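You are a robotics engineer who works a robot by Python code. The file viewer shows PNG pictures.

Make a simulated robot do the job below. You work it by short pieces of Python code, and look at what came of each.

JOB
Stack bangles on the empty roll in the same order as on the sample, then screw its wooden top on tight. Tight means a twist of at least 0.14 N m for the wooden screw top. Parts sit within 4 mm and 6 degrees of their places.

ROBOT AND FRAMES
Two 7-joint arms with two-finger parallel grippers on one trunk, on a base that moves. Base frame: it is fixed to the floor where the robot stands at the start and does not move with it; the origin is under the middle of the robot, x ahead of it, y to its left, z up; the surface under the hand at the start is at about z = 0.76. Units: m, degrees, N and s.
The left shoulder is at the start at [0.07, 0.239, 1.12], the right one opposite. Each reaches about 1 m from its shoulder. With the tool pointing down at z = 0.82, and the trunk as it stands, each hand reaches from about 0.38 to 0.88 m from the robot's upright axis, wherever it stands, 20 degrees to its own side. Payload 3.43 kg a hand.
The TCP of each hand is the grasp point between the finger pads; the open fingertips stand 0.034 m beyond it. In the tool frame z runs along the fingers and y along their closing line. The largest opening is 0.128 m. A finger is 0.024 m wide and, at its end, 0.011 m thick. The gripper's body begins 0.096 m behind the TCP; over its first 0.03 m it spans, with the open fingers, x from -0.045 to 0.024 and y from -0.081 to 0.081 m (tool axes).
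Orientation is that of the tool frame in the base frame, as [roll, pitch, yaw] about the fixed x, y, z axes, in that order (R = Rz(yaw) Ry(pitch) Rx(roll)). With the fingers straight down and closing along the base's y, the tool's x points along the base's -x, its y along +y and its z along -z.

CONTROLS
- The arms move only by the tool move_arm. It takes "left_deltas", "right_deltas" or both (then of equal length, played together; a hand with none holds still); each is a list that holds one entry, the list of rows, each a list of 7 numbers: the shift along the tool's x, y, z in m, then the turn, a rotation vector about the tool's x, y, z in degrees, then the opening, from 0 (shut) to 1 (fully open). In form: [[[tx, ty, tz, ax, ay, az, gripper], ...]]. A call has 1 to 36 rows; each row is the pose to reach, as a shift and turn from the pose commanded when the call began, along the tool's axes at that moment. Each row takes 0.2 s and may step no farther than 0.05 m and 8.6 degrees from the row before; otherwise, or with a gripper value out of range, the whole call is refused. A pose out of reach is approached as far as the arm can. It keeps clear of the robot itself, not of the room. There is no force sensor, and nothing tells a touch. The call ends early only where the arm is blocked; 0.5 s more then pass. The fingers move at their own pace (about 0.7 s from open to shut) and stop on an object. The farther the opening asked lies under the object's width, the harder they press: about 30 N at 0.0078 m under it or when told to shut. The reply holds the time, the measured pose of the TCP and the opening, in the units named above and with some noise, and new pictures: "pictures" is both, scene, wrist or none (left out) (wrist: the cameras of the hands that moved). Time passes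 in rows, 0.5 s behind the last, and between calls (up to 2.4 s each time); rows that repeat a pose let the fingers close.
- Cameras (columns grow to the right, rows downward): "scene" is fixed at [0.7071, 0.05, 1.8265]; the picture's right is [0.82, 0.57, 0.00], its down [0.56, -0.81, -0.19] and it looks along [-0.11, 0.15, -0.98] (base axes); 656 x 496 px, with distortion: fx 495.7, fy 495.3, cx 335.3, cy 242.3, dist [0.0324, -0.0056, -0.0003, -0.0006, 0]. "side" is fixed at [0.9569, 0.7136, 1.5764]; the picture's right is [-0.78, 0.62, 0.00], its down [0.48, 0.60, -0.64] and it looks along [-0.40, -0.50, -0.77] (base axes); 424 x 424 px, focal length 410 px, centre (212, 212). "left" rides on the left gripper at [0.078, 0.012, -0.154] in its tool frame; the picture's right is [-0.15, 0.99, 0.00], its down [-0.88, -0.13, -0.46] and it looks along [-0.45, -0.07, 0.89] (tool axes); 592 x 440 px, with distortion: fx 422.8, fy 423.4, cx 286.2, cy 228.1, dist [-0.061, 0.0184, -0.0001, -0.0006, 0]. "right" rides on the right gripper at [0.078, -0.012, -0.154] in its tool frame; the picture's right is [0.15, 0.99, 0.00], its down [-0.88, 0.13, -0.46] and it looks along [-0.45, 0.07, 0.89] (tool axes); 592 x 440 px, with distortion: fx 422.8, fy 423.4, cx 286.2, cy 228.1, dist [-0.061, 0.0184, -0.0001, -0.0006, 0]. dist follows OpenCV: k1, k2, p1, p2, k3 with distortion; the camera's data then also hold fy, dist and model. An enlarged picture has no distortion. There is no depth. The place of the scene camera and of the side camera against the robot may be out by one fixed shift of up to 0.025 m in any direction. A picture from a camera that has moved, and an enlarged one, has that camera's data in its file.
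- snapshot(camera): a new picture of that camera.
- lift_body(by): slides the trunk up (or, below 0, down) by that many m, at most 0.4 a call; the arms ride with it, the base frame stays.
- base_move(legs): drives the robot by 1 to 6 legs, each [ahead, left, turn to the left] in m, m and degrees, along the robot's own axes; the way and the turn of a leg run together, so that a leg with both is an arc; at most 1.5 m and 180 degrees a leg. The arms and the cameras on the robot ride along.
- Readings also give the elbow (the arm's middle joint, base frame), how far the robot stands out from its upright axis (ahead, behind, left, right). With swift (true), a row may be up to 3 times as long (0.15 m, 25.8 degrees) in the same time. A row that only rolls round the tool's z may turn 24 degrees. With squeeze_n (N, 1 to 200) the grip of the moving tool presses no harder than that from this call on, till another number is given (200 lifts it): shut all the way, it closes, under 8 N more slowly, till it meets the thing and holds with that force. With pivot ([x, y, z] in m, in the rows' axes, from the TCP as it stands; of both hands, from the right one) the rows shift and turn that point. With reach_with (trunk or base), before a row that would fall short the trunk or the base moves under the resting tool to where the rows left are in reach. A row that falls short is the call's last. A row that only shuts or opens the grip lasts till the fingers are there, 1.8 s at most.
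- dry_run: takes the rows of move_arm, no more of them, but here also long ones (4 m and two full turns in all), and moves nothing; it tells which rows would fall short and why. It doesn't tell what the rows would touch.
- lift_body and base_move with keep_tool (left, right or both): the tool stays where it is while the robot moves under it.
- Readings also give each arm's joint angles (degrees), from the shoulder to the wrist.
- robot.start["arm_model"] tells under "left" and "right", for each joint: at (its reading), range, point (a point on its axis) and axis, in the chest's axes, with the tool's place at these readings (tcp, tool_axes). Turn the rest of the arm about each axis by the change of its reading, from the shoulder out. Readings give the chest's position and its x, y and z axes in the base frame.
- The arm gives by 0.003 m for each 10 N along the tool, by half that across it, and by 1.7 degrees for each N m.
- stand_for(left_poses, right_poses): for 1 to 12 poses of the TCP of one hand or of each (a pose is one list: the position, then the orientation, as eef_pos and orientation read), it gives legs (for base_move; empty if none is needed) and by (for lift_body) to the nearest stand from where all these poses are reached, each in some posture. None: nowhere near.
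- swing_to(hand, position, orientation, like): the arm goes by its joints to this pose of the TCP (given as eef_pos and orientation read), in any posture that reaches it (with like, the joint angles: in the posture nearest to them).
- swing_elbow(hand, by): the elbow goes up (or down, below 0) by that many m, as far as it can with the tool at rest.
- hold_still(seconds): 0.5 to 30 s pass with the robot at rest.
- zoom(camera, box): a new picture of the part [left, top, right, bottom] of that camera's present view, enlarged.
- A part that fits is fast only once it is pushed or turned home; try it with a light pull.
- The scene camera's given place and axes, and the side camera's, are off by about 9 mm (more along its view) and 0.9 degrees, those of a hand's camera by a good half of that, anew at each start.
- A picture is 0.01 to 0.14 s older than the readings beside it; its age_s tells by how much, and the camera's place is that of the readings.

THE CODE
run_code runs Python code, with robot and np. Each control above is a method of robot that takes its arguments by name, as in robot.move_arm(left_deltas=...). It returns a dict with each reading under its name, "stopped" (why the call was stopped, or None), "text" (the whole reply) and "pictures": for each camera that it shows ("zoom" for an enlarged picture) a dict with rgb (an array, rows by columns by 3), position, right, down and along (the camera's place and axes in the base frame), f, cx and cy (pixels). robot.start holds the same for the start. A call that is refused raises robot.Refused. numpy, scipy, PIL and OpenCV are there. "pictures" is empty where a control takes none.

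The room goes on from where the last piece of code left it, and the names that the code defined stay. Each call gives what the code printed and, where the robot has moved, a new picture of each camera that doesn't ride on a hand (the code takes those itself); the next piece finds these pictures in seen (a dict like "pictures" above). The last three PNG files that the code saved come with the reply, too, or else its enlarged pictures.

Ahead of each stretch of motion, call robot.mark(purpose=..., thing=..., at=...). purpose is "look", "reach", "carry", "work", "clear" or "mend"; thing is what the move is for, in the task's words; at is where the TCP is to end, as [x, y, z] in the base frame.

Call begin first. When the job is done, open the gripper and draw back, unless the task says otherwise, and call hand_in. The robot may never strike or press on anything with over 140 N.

Request:
begin()

```text
The code runs in /workdir/runs/start0.
clock: 0.0
left_eef_pos: [0.4627, 0.465, 1.0875]
left_orientation: [180.0, -0.1, 180.0]
left_grip_width: 0.1279
left_joint angles: [107.9, 73.2, -77.6, 110.9, 106.4, -115.3, 41.9]
left_elbow: [0.2116, 0.6391, 1.1729]
right_eef_pos: [0.4418, 0.0118, 1.071]
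right_orientation: [-179.9, -0.1, -179.9]
right_grip_width: 0.128
right_joint angles: [93.9, 10.8, -62.7, 113.1, -74.6, 113.9, -73.5]
right_elbow: [0.4953, -0.2911, 1.1624]
trunk travel left (down, up): [-0.6, 0.34]
robot x, y, heading: [0.0008, 0.0017, -0.1]
stands out: [0.569, 0.299, 0.719, 0.366]
chest position: [0.0056, 0.002, 1.12]
chest axes: [[1.0, 0.0, -0.0036], [0.0, 1.0, -0.0019], [0.0036, 0.0019, 1.0]]
at 0 s; pictures: scene, side
```

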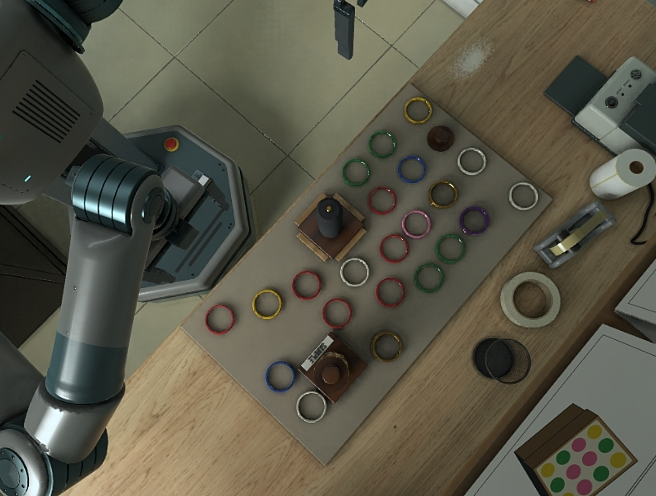

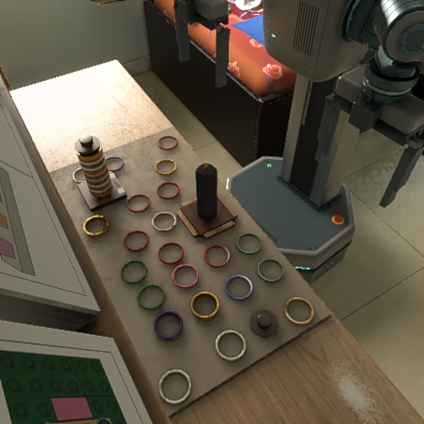

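```python
from PIL import Image
import cv2, json
def save(p,name):
    Image.fromarray(p['rgb']).save(name)
print({k:(v if k not in('pictures','arm_model','text') else '...') for k,v in robot.start.items()})
print(robot.start['arm_model'])
for c,p in robot.start['pictures'].items():
    print(c,{k:v for k,v in p.items() if k!='rgb'})
r=robot.zoom(camera='side',box=[60,125,140,215]); zs=r['pictures']['zoom']; print({k:v for k,v in zs.items() if k!='rgb'},zs['rgb'].shape); save(zs,'a.png')
r=robot.zoom(camera='side',box=[165,155,250,245]); save(r['pictures']['zoom'],'b.png')
r=robot.zoom(camera='scene',box=[260,310,410,430]); save(r['pictures']['zoom'],'c.png')
```

```text
{'stopped': None, 'text': '...', 'clock': 0.0, 'left_eef_pos': [0.4627, 0.465, 1.0875], 'left_orientation': [180.0, -0.1, 180.0], 'left_grip_width': 0.1279, 'left_joint angles': [107.9, 73.2, -77.6, 110.9, 106.4, -115.3, 41.9], 'left_elbow': [0.2116, 0.6391, 1.1729], 'right_eef_pos': [0.4418, 0.0118, 1.071], 'right_orientation': [-179.9, -0.1, -179.9], 'right_grip_width': 0.128, 'right_joint angles': [93.9, 10.8, -62.7, 113.1, -74.6, 113.9, -73.5], 'right_elbow': [0.4953, -0.2911, 1.1624], 'trunk travel left (down, up)': [-0.6, 0.34], 'robot x, y, heading': [0.0008, 0.0017, -0.1], 'stands out': [0.569, 0.299, 0.719, 0.366], 'chest position': [0.0056, 0.002, 1.12], 'chest axes': [[1.0, 0.0, -0.0036], [0.0, 1.0, -0.0019], [0.0036, 0.0019, 1.0]], 'pictures': '...', 'arm_model': '...'}
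{'left': {'at': [107.93, 73.23, -77.59, 110.85, 106.45, -115.3, 41.91], 'range': [[-66.0, 170.0], [-23.0, 147.0], [-147.0, 147.0], [2.0, 144.0], [-164.0, 164.0], [-115.0, 115.0], [-172.0, 172.0]], 'point': [[0.066, 0.1612, 0.0009], [0.066, 0.2374, 0.001], [0.1012, 0.3604, 0.0128], [0.2103, 0.6382, 0.0564], [0.3004, 0.599, 0.1113], [0.4538, 0.4605, 0.2096], [0.4542, 0.4607, 0.1546]], 'axis': [[0.0, -1.0, -0.0019], [-0.3112, -0.0018, 0.9503], [-0.2743, -0.9573, -0.0916], [0.4995, -0.0604, -0.8642], [-0.6703, 0.605, -0.4298], [-0.6678, -0.7443, -0.0063], [-0.0062, -0.0029, 1.0]], 'slides': [False, False, False, False, False, False, False], 'tcp': [0.4553, 0.4612, -0.0264], 'tool_axes': [[-1.0, -0.0001, -0.0062], [-0.0002, 1.0, 0.0029], [0.0062, 0.0029, -1.0]]}, 'right': {'at': [93.93, 10.82, -62.72, 113.14, -74.55, 113.86, -73.47], 'range': [[-66.0, 170.0], [-23.0, 147.0], [-147.0, 147.0], [2.0, 144.0], [-164.0, 164.0], [-115.0, 115.0], [-172.0, 172.0]], 'point': [[0.066, -0.1654, 0.0003], [0.066, -0.2415, 0.0002], [0.1919, -0.2656, 0.0092], [0.49, -0.2935, 0.0457], [0.4929, -0.1936, 0.0975], [0.4328, 0.0068, 0.1902], [0.4331, 0.007, 0.1352]], 'axis': [[0.0, -1.0, -0.0019], [0.0721, 0.0018, -0.9974], [0.9797, -0.1878, 0.0705], [-0.1499, -0.4518, 0.8795], [-0.2625, 0.8758, 0.4051], [-0.9587, -0.2843, -0.0066], [0.0061, 0.0025, -1.0]], 'slides': [False, False, False, False, False, False, False], 'tcp': [0.4342, 0.0074, -0.0457], 'tool_axes': [[-1.0, 0.0002, -0.0061], [0.0002, 1.0, 0.0025], [0.0061, 0.0025, -1.0]]}}
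scene {'position': array([0.7071, 0.05  , 1.8265]), 'right': array([0.8246, 0.5658, 0.    ]), 'down': array([ 0.5559, -0.8101, -0.1864]), 'along': array([-0.1054,  0.1537, -0.9825]), 'f': 495.7, 'cx': 335.3, 'cy': 242.3, 'fy': 495.3, 'dist': array([ 0.0324, -0.0056, -0.0003, -0.0006,  0.    ]), 'model': 'radial', 'age_s': 0.09}
right {'position': array([3.6580e-01, 3.0000e-04, 1.2239e+00]), 'right': array([-1.469e-01,  9.891e-01,  3.000e-04]), 'down': array([0.8806, 0.1307, 0.4554]), 'along': array([ 0.4505,  0.0672, -0.8903]), 'f': 422.8, 'cx': 286.2, 'cy': 228.1, 'fy': 423.4, 'dist': array([-0.061 ,  0.0184, -0.0001, -0.0006,  0.    ]), 'model': 'radial', 'age_s': 0.044}
left {'position': array([0.3862, 0.4772, 1.2428]), 'right': array([ 0.147 ,  0.9891, -0.0026]), 'down': array([ 0.8813, -0.1298,  0.4545]), 'along': array([ 0.4492, -0.0691, -0.8908]), 'f': 422.8, 'cx': 286.2, 'cy': 228.1, 'fy': 423.4, 'dist': array([-0.061 ,  0.0184, -0.0001, -0.0006,  0.    ]), 'model': 'radial', 'age_s': 0.049}
side {'position': array([0.9569, 0.7136, 1.5764]), 'right': array([-0.7838,  0.621 ,  0.    ]), 'down': array([ 0.4789,  0.6045, -0.6366]), 'along': array([-0.3953, -0.499 , -0.7712]), 'f': 410.2, 'cx': 212.0, 'cy': 212.0, 'age_s': 0.058}
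{'position': array([0.9569, 0.7136, 1.5764]), 'right': array([-0.7838,  0.621 ,  0.    ]), 'down': array([ 0.4789,  0.6045, -0.6366]), 'along': array([-0.3953, -0.499 , -0.7712]), 'f': 1932.6, 'cx': 739.6, 'cy': 409.9, 'age_s': 0.058} (424, 424, 3)
at 0 s; pictures: a.png, b.png, c.png
```

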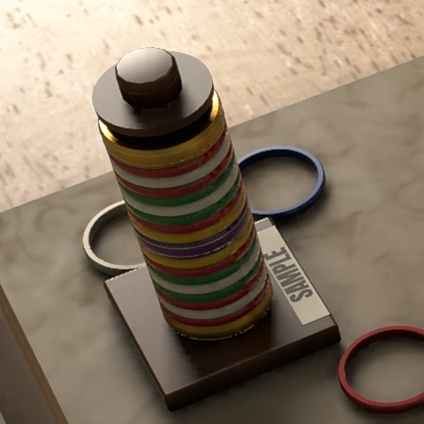

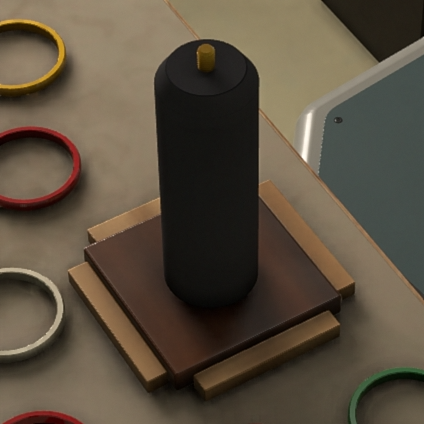

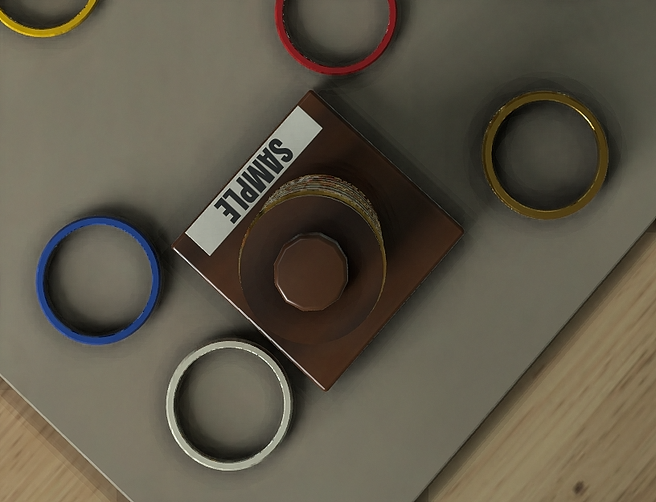

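```python
r=robot.zoom(camera='side',box=[70,138,125,203]); zs=r['pictures']['zoom']
Image.fromarray(zs['rgb']).resize((1060,1060),Image.BICUBIC).save('a.png')
save(robot.snapshot(camera='right')['pictures']['right'],'b.png')
save(robot.snapshot(camera='left')['pictures']['left'],'c.png')
```

```text
at 0 s; pictures: a.png, b.png, c.png
```

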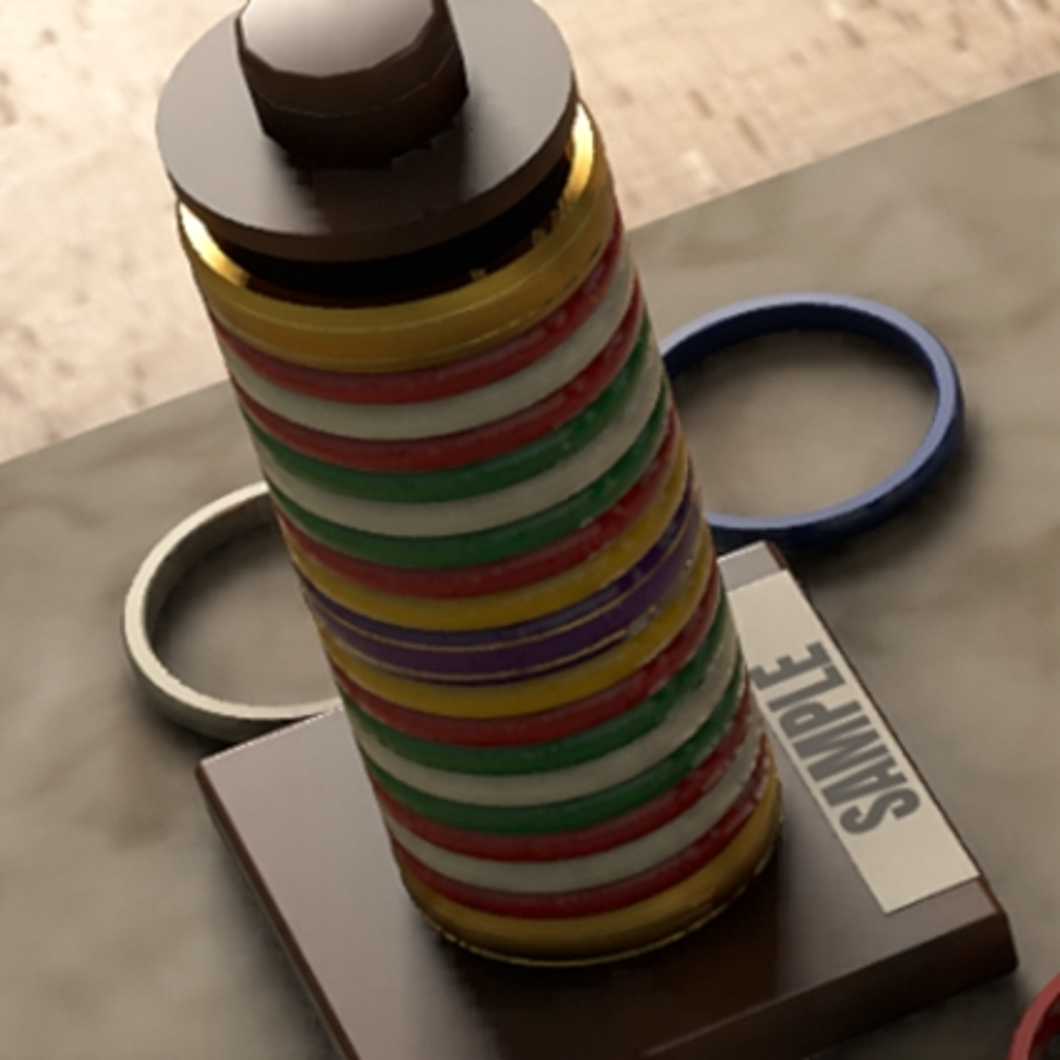

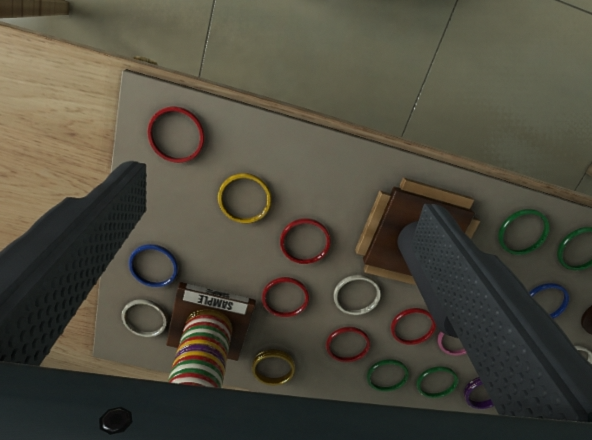

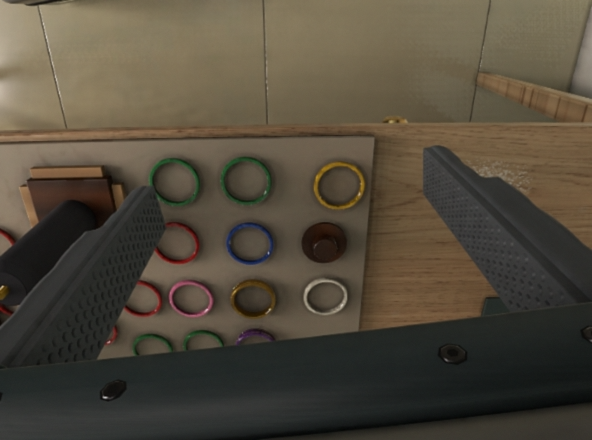

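```python
r=robot.zoom(camera='scene',box=[330,85,550,250]); save(r['pictures']['zoom'],'a.png')
r=robot.zoom(camera='scene',box=[280,180,500,345]); save(r['pictures']['zoom'],'b.png')
r=robot.zoom(camera='scene',box=[190,260,410,430]); save(r['pictures']['zoom'],'c.png')
```

```text
at 0 s; pictures: a.png, b.png, c.png
```

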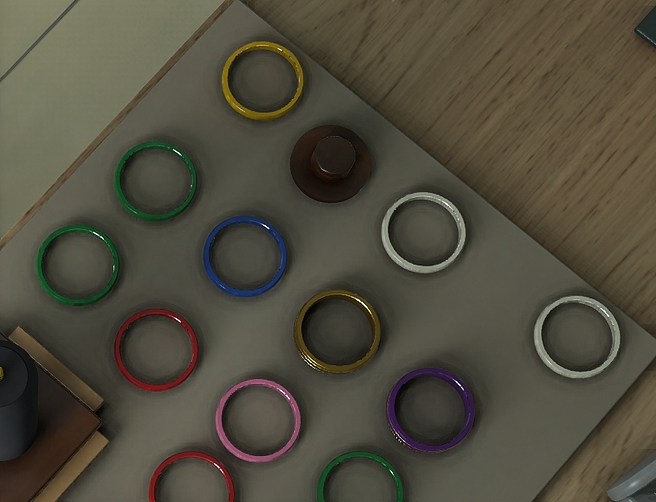

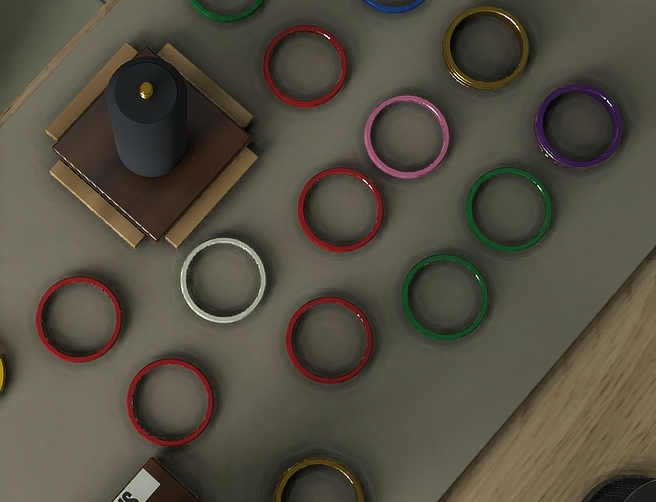

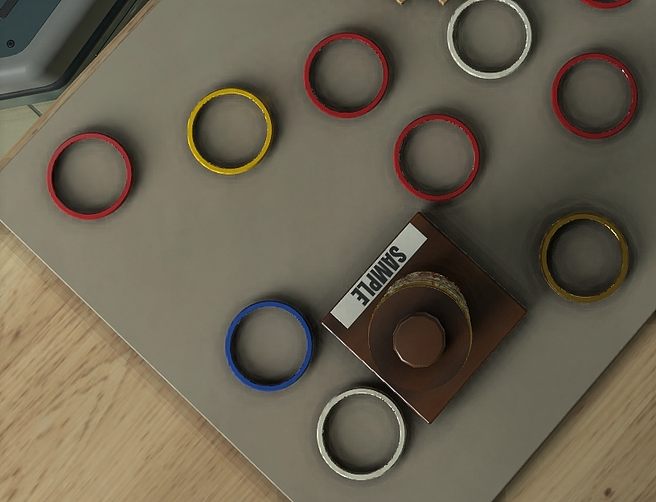

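```python
def up(p,name,k=2):
    im=Image.fromarray(p['rgb']); im.resize((int(im.width*k),int(im.height*k)),Image.BICUBIC).save(name)
r=robot.zoom(camera='side',box=[235,285,320,350]); up(r['pictures']['zoom'],'a.png')
r=robot.zoom(camera='side',box=[140,255,235,345]); up(r['pictures']['zoom'],'b.png')
r=robot.zoom(camera='right',box=[150,270,310,400]); up(r['pictures']['zoom'],'c.png')
```

```text
at 0 s; pictures: a.png, b.png, c.png
```

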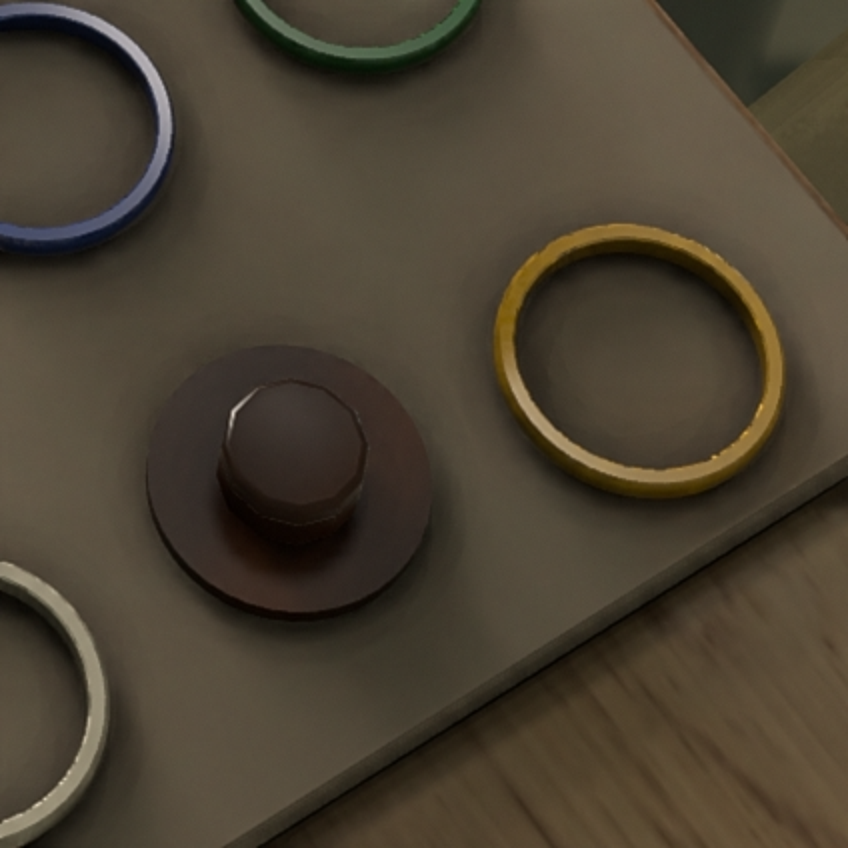

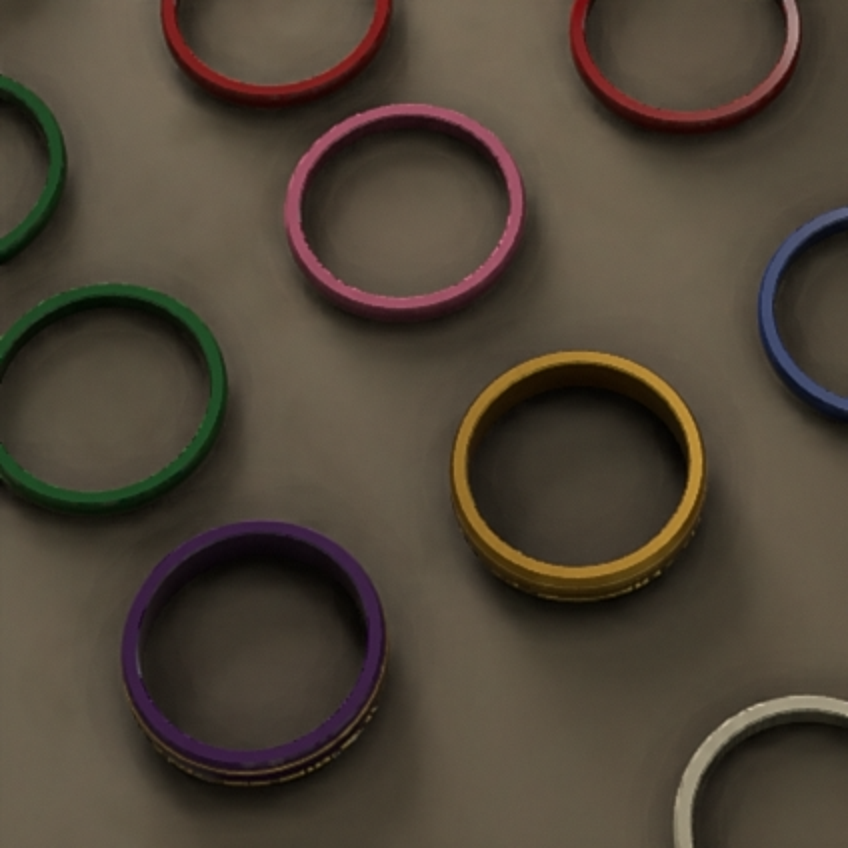

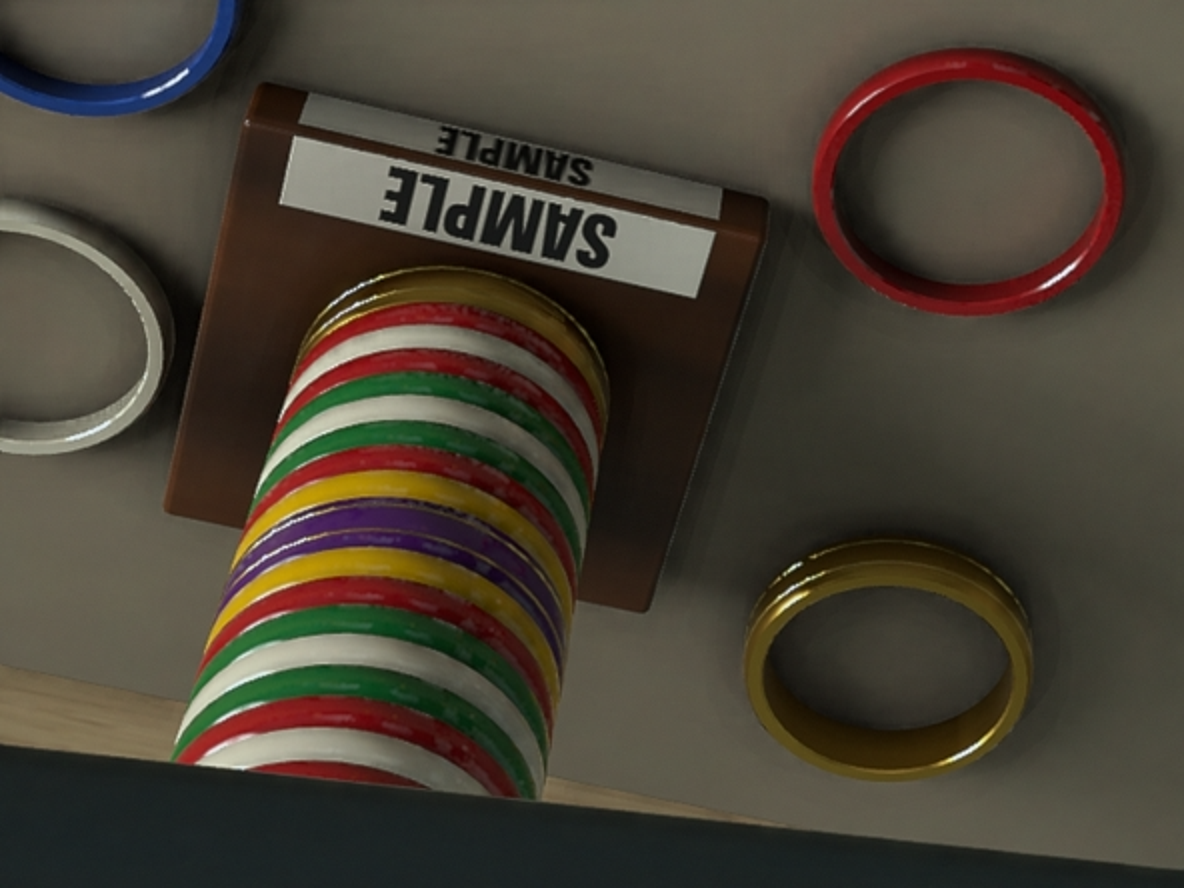

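```python
from scipy.spatial.transform import Rotation as Rot
from scipy.optimize import least_squares, minimize
from scipy.ndimage import map_coordinates, gaussian_filter
np.set_printoptions(precision=4,suppress=True,linewidth=160)
def camR(p):
    R=np.array([p['right'],p['down'],p['along']],float)
    U,S,Vt=np.linalg.svd(R); return U@Vt
def proj(p,X):
    X=np.asarray(X,float); q=(X-p['position'])@camR(p).T
    x=q[...,0]/q[...,2]; y=q[...,1]/q[...,2]
    if p.get('dist') is not None:
        k1,k2,p1,p2,k3=p['dist']; r2=x*x+y*y; f=1+k1*r2+k2*r2**2+k3*r2**3
        x,y=x*f+2*p1*x*y+p2*(r2+2*x*x), y*f+p1*(r2+2*y*y)+2*p2*x*y
    return np.stack([p['f']*x+p['cx'],p.get('fy',p['f'])*y+p['cy']],-1)
def norm_xy(p,uv):
    uv=np.asarray(uv,float)
    x=(uv[...,0]-p['cx'])/p['f']; y=(uv[...,1]-p['cy'])/p.get('fy',p['f'])
    if p.get('dist') is not None:
        k1,k2,p1,p2,k3=p['dist']; x0,y0=x.copy(),y.copy()
        for _ in range(15):
            r2=x*x+y*y; f=1+k1*r2+k2*r2**2+k3*r2**3
            x,y=(x0-2*p1*x*y-p2*(r2+2*x*x))/f,(y0-p1*(r2+2*y*y)-2*p2*x*y)/f
    return np.stack([x,y],-1)
def ray(p,uv):
    n=norm_xy(p,uv); d=np.concatenate([n,np.ones(n.shape[:-1]+(1,))],-1)@camR(p)
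    return d/np.linalg.norm(d,axis=-1,keepdims=True)
def onz(p,uv,z):
    d=ray(p,uv); t=(z-p['position'][2])/d[...,2]
    return p['position']+d*t[...,None]
def tri(obs):
    A=np.zeros((3,3)); b=np.zeros(3)
    for p,uv in obs:
        d=ray(p,uv); M=np.eye(3)-np.outer(d,d); A+=M; b+=M@p['position']
    return np.linalg.solve(A,b)
P0=robot.start['pictures']
pix={'red1':(220,318),'red2':(307,285),'red3':(337,313),'red4':(390,291),'red5':(394,247),'red6':(382,200),
'white1':(311,406),'white2':(354,271),'white3':(471,161),'white4':(523,196),
'green1':(382,144),'green2':(356,171),'green3':(451,248),'green4':(429,277),
'yellow1':(266,304),'yellow2':(418,110),'gold1':(387,346),'gold2':(443,194),'purple':(474,219),
'blue1':(280,376),'blue2':(412,168),'pink':(416,223)}
rough={k:onz(P0['scene'],v,0.768) for k,v in pix.items()}
for k,v in rough.items(): print(k,v,[proj(P0[c],v).round(0) for c in('side','right','left')])
print(tri([(P0['scene'],(523,196)),(P0['side'],(175,386))]),tri([(P0['scene'],(220,318)),(P0['side'],(168,143))]))
print('pin',tri([(P0['scene'],(329,210)),(P0['side'],(206.5,166))]))
```

```text
red1 [ 0.4852 -0.0558  0.768 ] [array([175., 151.]), array([219., 127.]), array([-125.,  180.])]
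red2 [0.5962 0.1047 0.768 ] [array([175., 202.]), array([343., 235.]), array([ 29., 242.])]
red3 [0.6827 0.092  0.768 ] [array([145., 215.]), array([320., 292.]), array([ 47., 296.])]
red4 [0.7496 0.1944 0.768 ] [array([144., 255.]), array([382., 339.]), array([131., 326.])]
red5 [0.7044 0.2791 0.768 ] [array([181., 269.]), array([450., 320.]), array([179., 294.])]
red6 [0.6247 0.3524 0.768 ] [array([228., 272.]), array([522., 279.]), array([218., 236.])]
white1 [ 0.7451 -0.0927  0.768 ] [array([ 88., 185.]), array([177., 312.]), array([-48., 342.])]
white2 [0.6622 0.1865 0.768 ] [array([173., 234.]), array([393., 287.]), array([105., 276.])]
white3 [0.739 0.54  0.768] [array([244., 369.]), array([606., 356.]), array([370., 292.])]
white4 [0.8758 0.5352 0.768 ] [array([186., 415.]), array([562., 418.]), array([372., 365.])]
green1 [0.5526 0.4613 0.768 ] [array([284., 288.]), array([622., 242.]), array([295., 171.])]
green2 [0.5399 0.3755 0.768 ] [array([262., 259.]), array([566., 224.]), array([221., 171.])]
green3 [0.8073 0.347  0.768 ] [array([160., 317.]), array([470., 378.]), array([242., 345.])]
green4 [0.8019 0.2667 0.768 ] [array([141., 289.]), array([420., 370.]), array([188., 348.])]
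yellow1 [0.5478 0.0225 0.768 ] [array([173., 176.]), array([282., 190.]), array([-44., 217.])]
yellow2 [0.5752 0.576  0.768 ] [array([316., 333.]), array([690., 267.]), array([393., 176.])]
gold1 [0.8073 0.0948 0.768 ] [array([102., 241.]), array([306., 361.]), array([ 81., 361.])]
gold2 [0.7283 0.44   0.768 ] [array([216., 328.]), array([548., 345.]), array([297., 294.])]
purple [0.8144 0.4301 0.768 ] [array([180., 349.]), array([519., 386.]), array([298., 342.])]
blue1 [ 0.6585 -0.0805  0.768 ] [array([119., 173.]), array([189., 259.]), array([-70., 296.])]
blue2 [0.6392 0.4519 0.768 ] [array([252., 307.]), array([584., 296.]), array([297., 236.])]
pink [0.7148 0.351  0.768 ] [array([196., 294.]), array([495., 331.]), array([231., 294.])]
[0.8677 0.5026 0.8368] [ 0.4998 -0.0536  0.8115]
pin [0.5777 0.2225 0.9778]
at 0 s; pictures: none, as the robot has not moved
```

```python
side={'red1':(168,143),'red2':(168,190),'red3':(138,203),'red4':(136,240),'red5':(171,253),'red6':(217,256),'white2':(164,221),'white3':(230,345),'white4':(175,386),'green1':(270,270),'green2':(249,243),'green3':(151,297),'green4':(134,272),'yellow1':(165,167),'yellow2':(299,310),'gold1':(96,225),'gold2':(205,305),'purple':(168,325),'blue2':(238,287),'pink':(185,275)}
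right={'red1':(176,135),'yellow1':(244,198),'red2':(305,241),'red3':(286,297),'white2':(357,294),'red4':(348,344),'red5':(413,326),'green4':(388,375),'green3':(437,382),'green2':(523,231),'blue1':(154,265),'white1':(144,317),'gold1':(274,367)}
left={'green2':(174,182),'green1':(246,181),'yellow2':(339,185),'blue2':(250,242),'pink':(191,298),'gold2':(253,298),'white3':(325,296)}
for k in pix:
    o=[(P0['scene'],pix[k])]+[(P0[c],d[k]) for c,d in(('side',side),('right',right),('left',left)) if k in d]
    print(k,len(o),tri(o), [tri([o[0],oo]).round(3) for oo in o[1:]])
```

```text
red1 3 [ 0.4925 -0.0731  0.7969] [array([ 0.5  , -0.054,  0.812]), array([ 0.49 , -0.07 ,  0.817])]
red2 3 [0.599  0.0796 0.7916] [array([0.606, 0.1  , 0.819]), array([0.601, 0.081, 0.783])]
red3 3 [0.6831 0.0684 0.7904] [array([0.688, 0.089, 0.817]), array([0.685, 0.07 , 0.784])]
red4 3 [0.7491 0.1655 0.7908] [array([0.752, 0.185, 0.823]), array([0.754, 0.169, 0.778])]
red5 3 [0.7065 0.247  0.7902] [array([0.71 , 0.265, 0.825]), array([0.713, 0.254, 0.773])]
red6 2 [0.6346 0.3335 0.8249] [array([0.635, 0.334, 0.825])]
white1 2 [ 0.7402 -0.1096  0.7933] [array([ 0.74 , -0.11 ,  0.793])]
white2 3 [0.665  0.1585 0.7905] [array([0.67 , 0.178, 0.821]), array([0.668, 0.162, 0.779])]
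white3 3 [0.732  0.4974 0.8012] [array([0.743, 0.506, 0.834]), array([0.725, 0.497, 0.81 ])]
white4 2 [0.8677 0.5026 0.8368] [array([0.868, 0.503, 0.837])]
green1 3 [0.5555 0.4244 0.8104] [array([0.569, 0.433, 0.829]), array([0.549, 0.424, 0.83 ])]
green2 4 [0.5447 0.3348 0.7917] [array([0.557, 0.353, 0.828]), array([0.552, 0.358, 0.757]), array([0.537, 0.347, 0.83 ])]
green3 3 [0.805  0.3132 0.7903] [array([0.805, 0.329, 0.828]), array([0.816, 0.323, 0.771])]
green4 3 [0.8    0.2364 0.7895] [array([0.8  , 0.254, 0.823]), array([0.808, 0.242, 0.775])]
yellow1 3 [0.5538 0.0019 0.7922] [array([0.56 , 0.021, 0.812]), array([0.552, 0.002, 0.799])]
yellow2 3 [0.5763 0.529  0.8095] [array([0.591, 0.538, 0.836]), array([0.57 , 0.525, 0.829])]
gold1 3 [0.8023 0.0698 0.7947] [array([0.804, 0.092, 0.824]), array([0.807, 0.071, 0.785])]
gold2 3 [0.7194 0.4028 0.805 ] [array([0.731, 0.413, 0.835]), array([0.713, 0.404, 0.812])]
purple 2 [0.8121 0.4035 0.837 ] [array([0.812, 0.404, 0.837])]
blue1 2 [ 0.6557 -0.0963  0.7976] [array([ 0.656, -0.096,  0.798])]
blue2 3 [0.6363 0.414  0.8064] [array([0.65 , 0.424, 0.833]), array([0.628, 0.415, 0.819])]
pink 3 [0.7079 0.3204 0.8038] [array([0.719, 0.331, 0.83 ]), array([0.701, 0.323, 0.811])]
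at 0 s; pictures: none, as the robot has not moved
```

```python
def zoom(cam,box):
    return robot.zoom(camera=cam,box=[float(b) for b in box])['pictures']['zoom']
def zoom_at(cam,uv,half):
    W,H={'scene':(656,496),'side':(424,424)}.get(cam,(592,440))
    hx=half*W/H
    l=np.clip(uv[0]-hx,0,W-2*hx); t=np.clip(uv[1]-half,0,H-2*half)
    return zoom(cam,[int(round(l)),int(round(t)),int(round(l+2*hx)),int(round(t+2*half))])
Z0={}
for c,d in(('scene',pix),('side',side),('right',right),('left',left)):
    for k,uv in d.items():
        Z0[c,k]=zoom_at(c,uv,{'scene':41,'side':35,'right':45,'left':45}[c])
p=Z0['scene','red1']; print({k:v for k,v in p.items() if k!='rgb'})
side['white1']=(84,176); side['blue1']=(113,164)
FZ={}
FZ['scene_l']=zoom_at('scene',(345,35),41)
FZ['side_r']=zoom_at('side',(203,50),50)
FZ['side_l']=zoom_at('side',(360,185),60)
up(FZ['scene_l'],'a.png',1.5);up(FZ['side_r'],'b.png');up(FZ['side_l'],'c.png')
```

```text
{'position': array([0.7071, 0.05  , 1.8265]), 'right': array([0.8246, 0.5658, 0.    ]), 'down': array([ 0.5559, -0.8101, -0.1864]), 'along': array([-0.1054,  0.1537, -0.9825]), 'f': 3027.2, 'cx': 1029.3, 'cy': -210.9, 'age_s': 0.09}
at 0 s; pictures: a.png, b.png, c.png
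```

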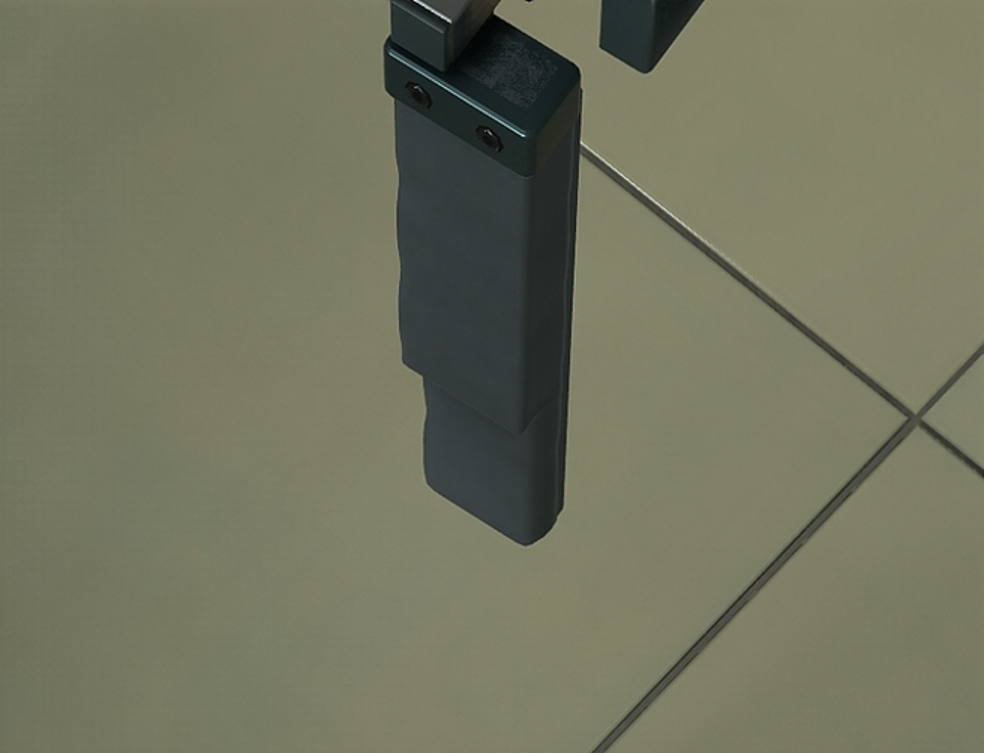

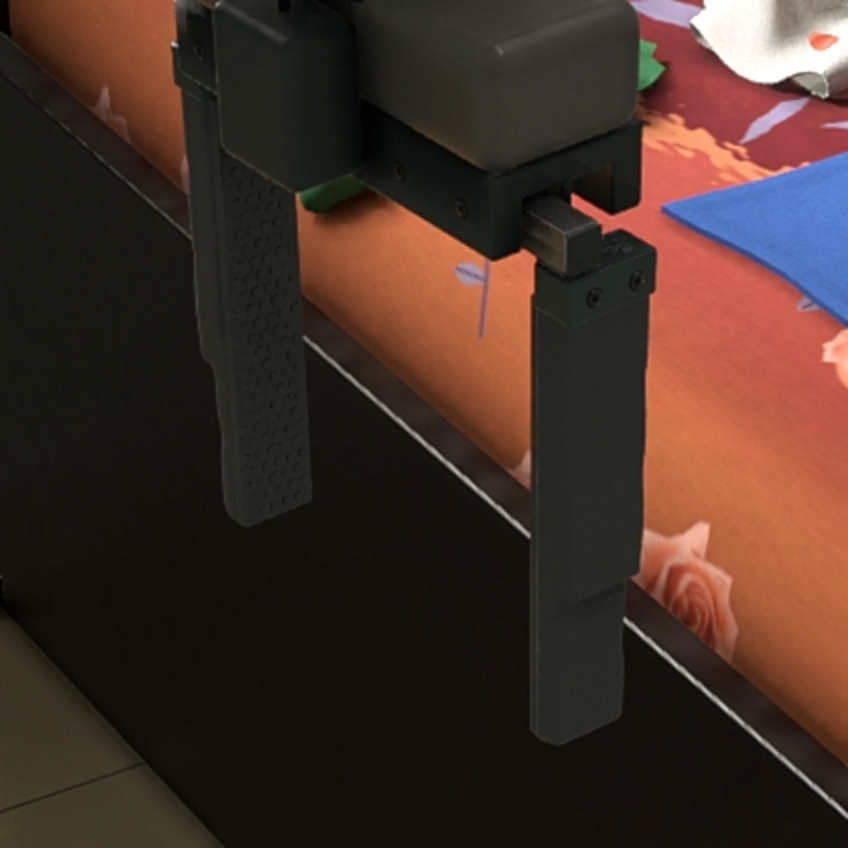

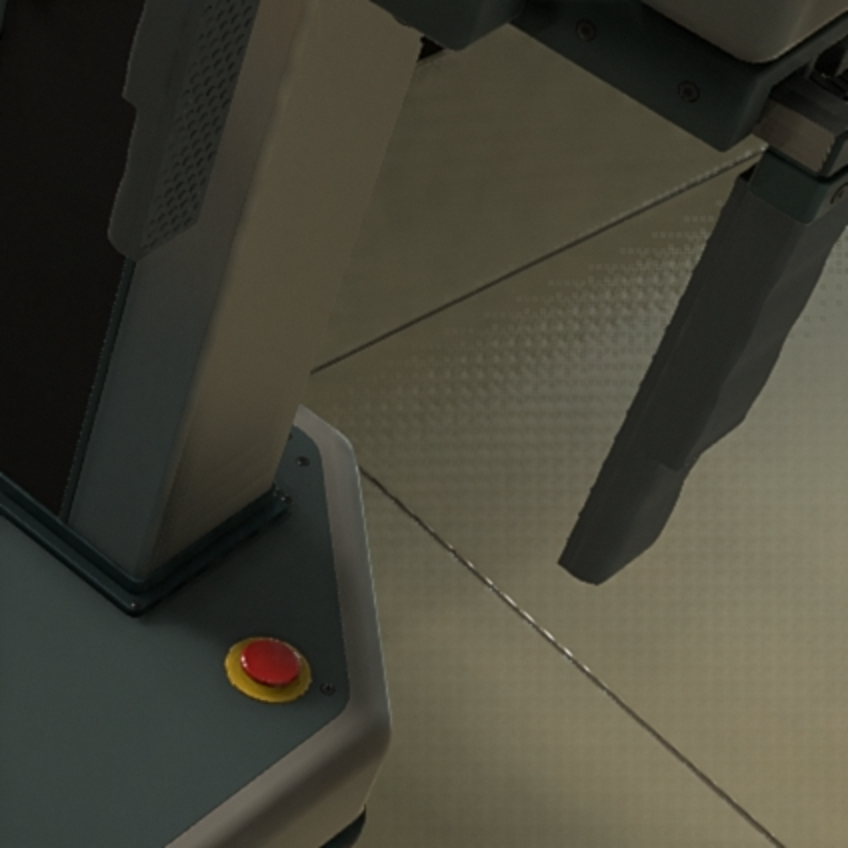

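```python
def rectify(p,c,z,half=0.05,res=0.00025):
    n=int(2*half/res); g=(np.arange(n)-(n-1)/2)*res
    X=np.stack(np.broadcast_arrays(c[0]-g[:,None],c[1]-g[None,:],np.full((n,n),z)),-1)  # up=+x, left=+y
    uv=proj(p,X).astype(np.float32)
    return cv2.remap(p['rgb'],uv[...,0],uv[...,1],cv2.INTER_LINEAR)
def ringfit(p,c0,z,name,R0=0.030,draw=False):
    c=np.array(c0[:2],float)
    img=p['rgb'].astype(np.float32)
    H,W=img.shape[:2]
    th=np.radians(np.arange(0,360,3)); rr=np.arange(0.016,0.044,0.0001)
    for it in range(4):
        X=np.stack([c[0]+np.outer(np.cos(th),rr),c[1]+np.outer(np.sin(th),rr),np.full((len(th),len(rr)),z)],-1)
        uv=proj(p,X).astype(np.float32)
        inb=((uv[...,0]>0)&(uv[...,0]<W-1)&(uv[...,1]>0)&(uv[...,1]<H-1))[:,40:-40].all(1)
        pol=cv2.remap(img,uv[...,0],uv[...,1],cv2.INTER_LINEAR,borderMode=cv2.BORDER_REPLICATE)
        if name.startswith('white'):
            s=pol.mean(-1); bg=np.median(s[inb][:,:30]); s=s-bg
        else:
            ch=pol/(pol.sum(-1,keepdims=True)+25); bg=np.median(ch[inb][:,:30].reshape(-1,3),0)
            dd=ch-bg; dd=dd-dd.mean(-1,keepdims=True)
            mag=np.linalg.norm(dd,axis=-1); top=dd[mag>np.percentile(mag,90)]; v=np.median(top,0); v/=np.linalg.norm(v)
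            s=dd@v
        s=gaussian_filter(s,(0,2))
        pk=np.median(s[inb].max(1)); ro=[];ri=[];tt=[]
        for j in range(len(th)):
            if not inb[j]: continue
            m=s[j]>0.45*pk
            if not m.any(): continue
            idx=np.where(m)[0]; segs=np.split(idx,np.where(np.diff(idx)>15)[0]+1); sg=max(segs,key=len)
            if sg[0]==0 or sg[-1]==len(rr)-1 or len(sg)<15: continue
            ri.append(rr[sg[0]]); ro.append(rr[sg[-1]]); tt.append(th[j])
        ro,ri,tt=map(np.array,(ro,ri,tt))
        if len(tt)<30: return None
        A=np.stack([np.ones_like(tt),np.cos(tt),np.sin(tt),np.cos(2*tt),np.sin(2*tt)],1)
        def rob(y):
            return least_squares(lambda q:np.r_[A@q-y,0.3*q[3:]],np.r_[np.median(y),0,0,0,0],loss='cauchy',f_scale=0.0002).x
        qo,qi=rob(ro),rob(ri)
        c=c+(qo[1:3]+qi[1:3])/2
    return dict(c=np.r_[c,z],Ro=qo[0]-np.hypot(*qo[3:]),Ri=qi[0]+np.hypot(*qi[3:]),n=len(tt),dc=qo[1:3]-qi[1:3],res=np.median(abs(A@qo-ro)))
for k in ('white1','blue1'): pass
OBS={}
for (c,k),p in Z0.items():
    d={'scene':pix,'side':side,'right':right,'left':left}[c]
    f=ringfit(p,onz(P0[c],d[k],0.79),0.79,k)
    if f is None: print(c,k,'none'); continue
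    OBS[c,k]=(proj(p,f['c']),f)
    print(c,k,f['c'],round(f['Ro']*1e3,1),round(f['Ri']*1e3,1),f['n'],(f['dc']*1e3).round(1),round(f['res']*1e3,2))
FZ['r1']=zoom_at('right',(135,185),40);FZ['r2']=zoom_at('right',(435,225),40)
FZ['l1']=zoom_at('left',(150,205),40);FZ['l2']=zoom_at('left',(438,170),40)
Image.fromarray(np.vstack([np.hstack([FZ['r1']['rgb'],FZ['r2']['rgb']]),np.hstack([FZ['l1']['rgb'],FZ['l2']['rgb']])])).save('a.png')
```

```text
scene red1 [ 0.4906 -0.0565  0.79  ] 30.1 26.2 120 [0.2 0.1] 0.05
scene red2 [0.5977 0.1024 0.79  ] 30.1 26.4 120 [ 0.1 -0.1] 0.08
scene red3 [0.683  0.0909 0.79  ] 30.1 26.4 120 [ 0.  -0.1] 0.07
scene red4 [0.7503 0.1894 0.79  ] 30.1 26.3 120 [-0.1 -0.3] 0.03
scene red5 [0.7062 0.2712 0.79  ] 30.1 26.4 120 [-0.  -0.1] 0.04
scene red6 [0.6274 0.345  0.79  ] 30.2 26.4 120 [-0. -0.] 0.06
scene white1 [ 0.7453 -0.0908  0.79  ] 29.3 26.5 120 [-0.1 -0.3] 0.08
scene white2 [0.6655 0.1824 0.79  ] 29.5 26.7 120 [-0.1 -0.3] 0.08
scene white3 [0.7397 0.53   0.79  ] 30.0 26.7 120 [-0.1  0.1] 0.07
scene white4 [0.873  0.5253 0.79  ] 30.1 26.7 120 [0.  0.1] 0.07
scene green1 [0.5562 0.4521 0.79  ] 30.2 26.3 120 [-0.2  0. ] 0.05
scene green2 [0.5451 0.3659 0.79  ] 30.1 26.5 120 [-0.2 -0. ] 0.04
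scene green3 [0.8046 0.339  0.79  ] 30.1 26.4 120 [-0.1 -0.1] 0.03
scene green4 [0.8009 0.2607 0.79  ] 30.1 26.4 120 [-0.1 -0.2] 0.04
scene yellow1 [0.5529 0.0243 0.79  ] 30.1 26.1 120 [ 0.1 -0.1] 0.06
scene yellow2 [0.5785 0.5637 0.79  ] 30.5 26.0 120 [-0.1  0.1] 0.06
scene gold1 [0.8058 0.0922 0.79  ] 30.5 26.2 120 [-0.4 -0.1] 0.04
scene gold2 [0.7279 0.4303 0.79  ] 30.7 25.9 120 [-0.   0.3] 0.08
scene purple [0.8139 0.4191 0.79  ] 30.3 26.0 120 [0.2 1.2] 0.04
scene blue1 [ 0.6605 -0.079   0.79  ] 29.9 26.2 120 [-0.  0.] 0.07
scene blue2 [0.642  0.4406 0.79  ] 30.3 26.3 120 [-0.1  0. ] 0.03
scene pink [0.7163 0.3428 0.79  ] 30.4 26.0 120 [-0.  -0.1] 0.04
side red1 [ 0.493  -0.0772  0.79  ] 28.6 24.9 116 [-0.5  0.4] 0.11
side red2 [0.5979 0.0776 0.79  ] 29.5 25.1 120 [-0.2 -0.2] 0.12
side red3 [0.6817 0.0669 0.79  ] 29.5 25.1 120 [-0.1 -0.1] 0.11
side red4 [0.7474 0.1628 0.79  ] 29.6 25.3 120 [-0.1 -0.2] 0.1
side red5 [0.7036 0.2422 0.79  ] 29.5 25.4 120 [-0.1 -0.3] 0.1
side red6 [0.6262 0.3137 0.79  ] 29.3 26.0 104 [ 0.3 -0.8] 0.07
side white2 [0.6631 0.1537 0.79  ] 28.8 26.1 109 [0. 0.] 0.11
side white3 [0.7347 0.4918 0.79  ] 29.2 26.2 120 [ 0.  -0.2] 0.08
side white4 [0.865  0.4875 0.79  ] 29.3 26.2 120 [-0.1 -0.1] 0.1
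side green1 [0.5569 0.417  0.79  ] 29.6 26.6 114 [-1.6 -0.1] 0.07
side green2 [0.5461 0.3334 0.79  ] 29.6 26.4 120 [-1.4 -0.2] 0.09
side green3 [0.7998 0.308  0.79  ] 29.5 25.6 120 [-0.1 -0.3] 0.08
side green4 [0.7964 0.232  0.79  ] 29.4 25.5 120 [-0.2 -0.2] 0.08
side yellow1 [0.5543 0.0014 0.79  ] 29.6 24.8 120 [-0.1 -0.1] 0.12
side yellow2 [0.5785 0.5254 0.79  ] 30.0 26.1 120 [-1.6 -0.6] 0.12
side gold1 [0.8008 0.0663 0.79  ] 29.0 23.9 120 [-0.8  0.3] 0.3
side gold2 [0.7232 0.394  0.79  ] 30.0 25.0 120 [-0.3 -0.4] 0.21
side purple [0.8066 0.3812 0.79  ] 29.7 25.9 120 [0.1 0.3] 0.05
side blue2 [0.6407 0.406  0.79  ] 28.4 25.5 111 [ 1.2 -0.3] 0.12
side pink [0.7133 0.3116 0.79  ] 29.8 25.3 120 [-0.2 -0.4] 0.09
right red1 [ 0.4948 -0.0967  0.79  ] 29.3 25.5 120 [ 0.2 -0.3] 0.04
right yellow1 [ 0.5559 -0.0183  0.79  ] 29.5 25.2 120 [ 0.4 -0.1] 0.05
right red2 [0.5998 0.0574 0.79  ] 29.1 25.3 120 [0.6 0. ] 0.09
right red3 [0.6827 0.0462 0.79  ] 29.2 25.2 120 [ 0.7 -0.1] 0.13
right white2 [0.6671 0.135  0.79  ] 28.9 26.0 120 [-0.7 -0.2] 0.15
right red4 [0.7481 0.1414 0.79  ] 29.2 24.9 120 [0.5 0.1] 0.11
right red5 [0.7054 0.2203 0.79  ] 28.9 24.9 120 [0.5 0.1] 0.13
right green4 [0.797 0.21  0.79 ] 29.2 24.8 120 [0.5 0.3] 0.1
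right green3 [0.8007 0.2854 0.79  ] 29.1 24.6 120 [0.5 0.3] 0.14
right green2 [0.5497 0.3112 0.79  ] 29.0 25.0 120 [0.2 0.4] 0.09
right blue1 [ 0.6604 -0.1193  0.79  ] 29.3 25.1 120 [ 0.5 -0.3] 0.07
right white1 [ 0.7454 -0.1317  0.79  ] 28.7 26.2 120 [ 0.1 -0.1] 0.07
right gold1 [0.8042 0.0474 0.79  ] 29.9 23.6 120 [0.8 0.1] 0.19
left green2 [0.5379 0.3242 0.79  ] 28.8 25.0 113 [ 0.1 -0.3] 0.04
left green1 [0.5488 0.4053 0.79  ] 28.8 25.1 120 [0. 0.] 0.04
left yellow2 [0.5699 0.51   0.79  ] 29.0 24.7 120 [0.2 0.1] 0.05
left blue2 [0.6296 0.3946 0.79  ] 28.8 24.8 120 [ 0.4 -0.2] 0.04
left pink [0.6997 0.3026 0.79  ] 29.1 24.2 120 [ 0.3 -0.4] 0.09
left gold2 [0.7122 0.3834 0.79  ] 29.3 23.6 120 [ 0.6 -0.2] 0.12
left white3 [0.7232 0.4779 0.79  ] 28.2 25.3 120 [-0.1 -0.2] 0.1
at 0 s; pictures: a.png
```

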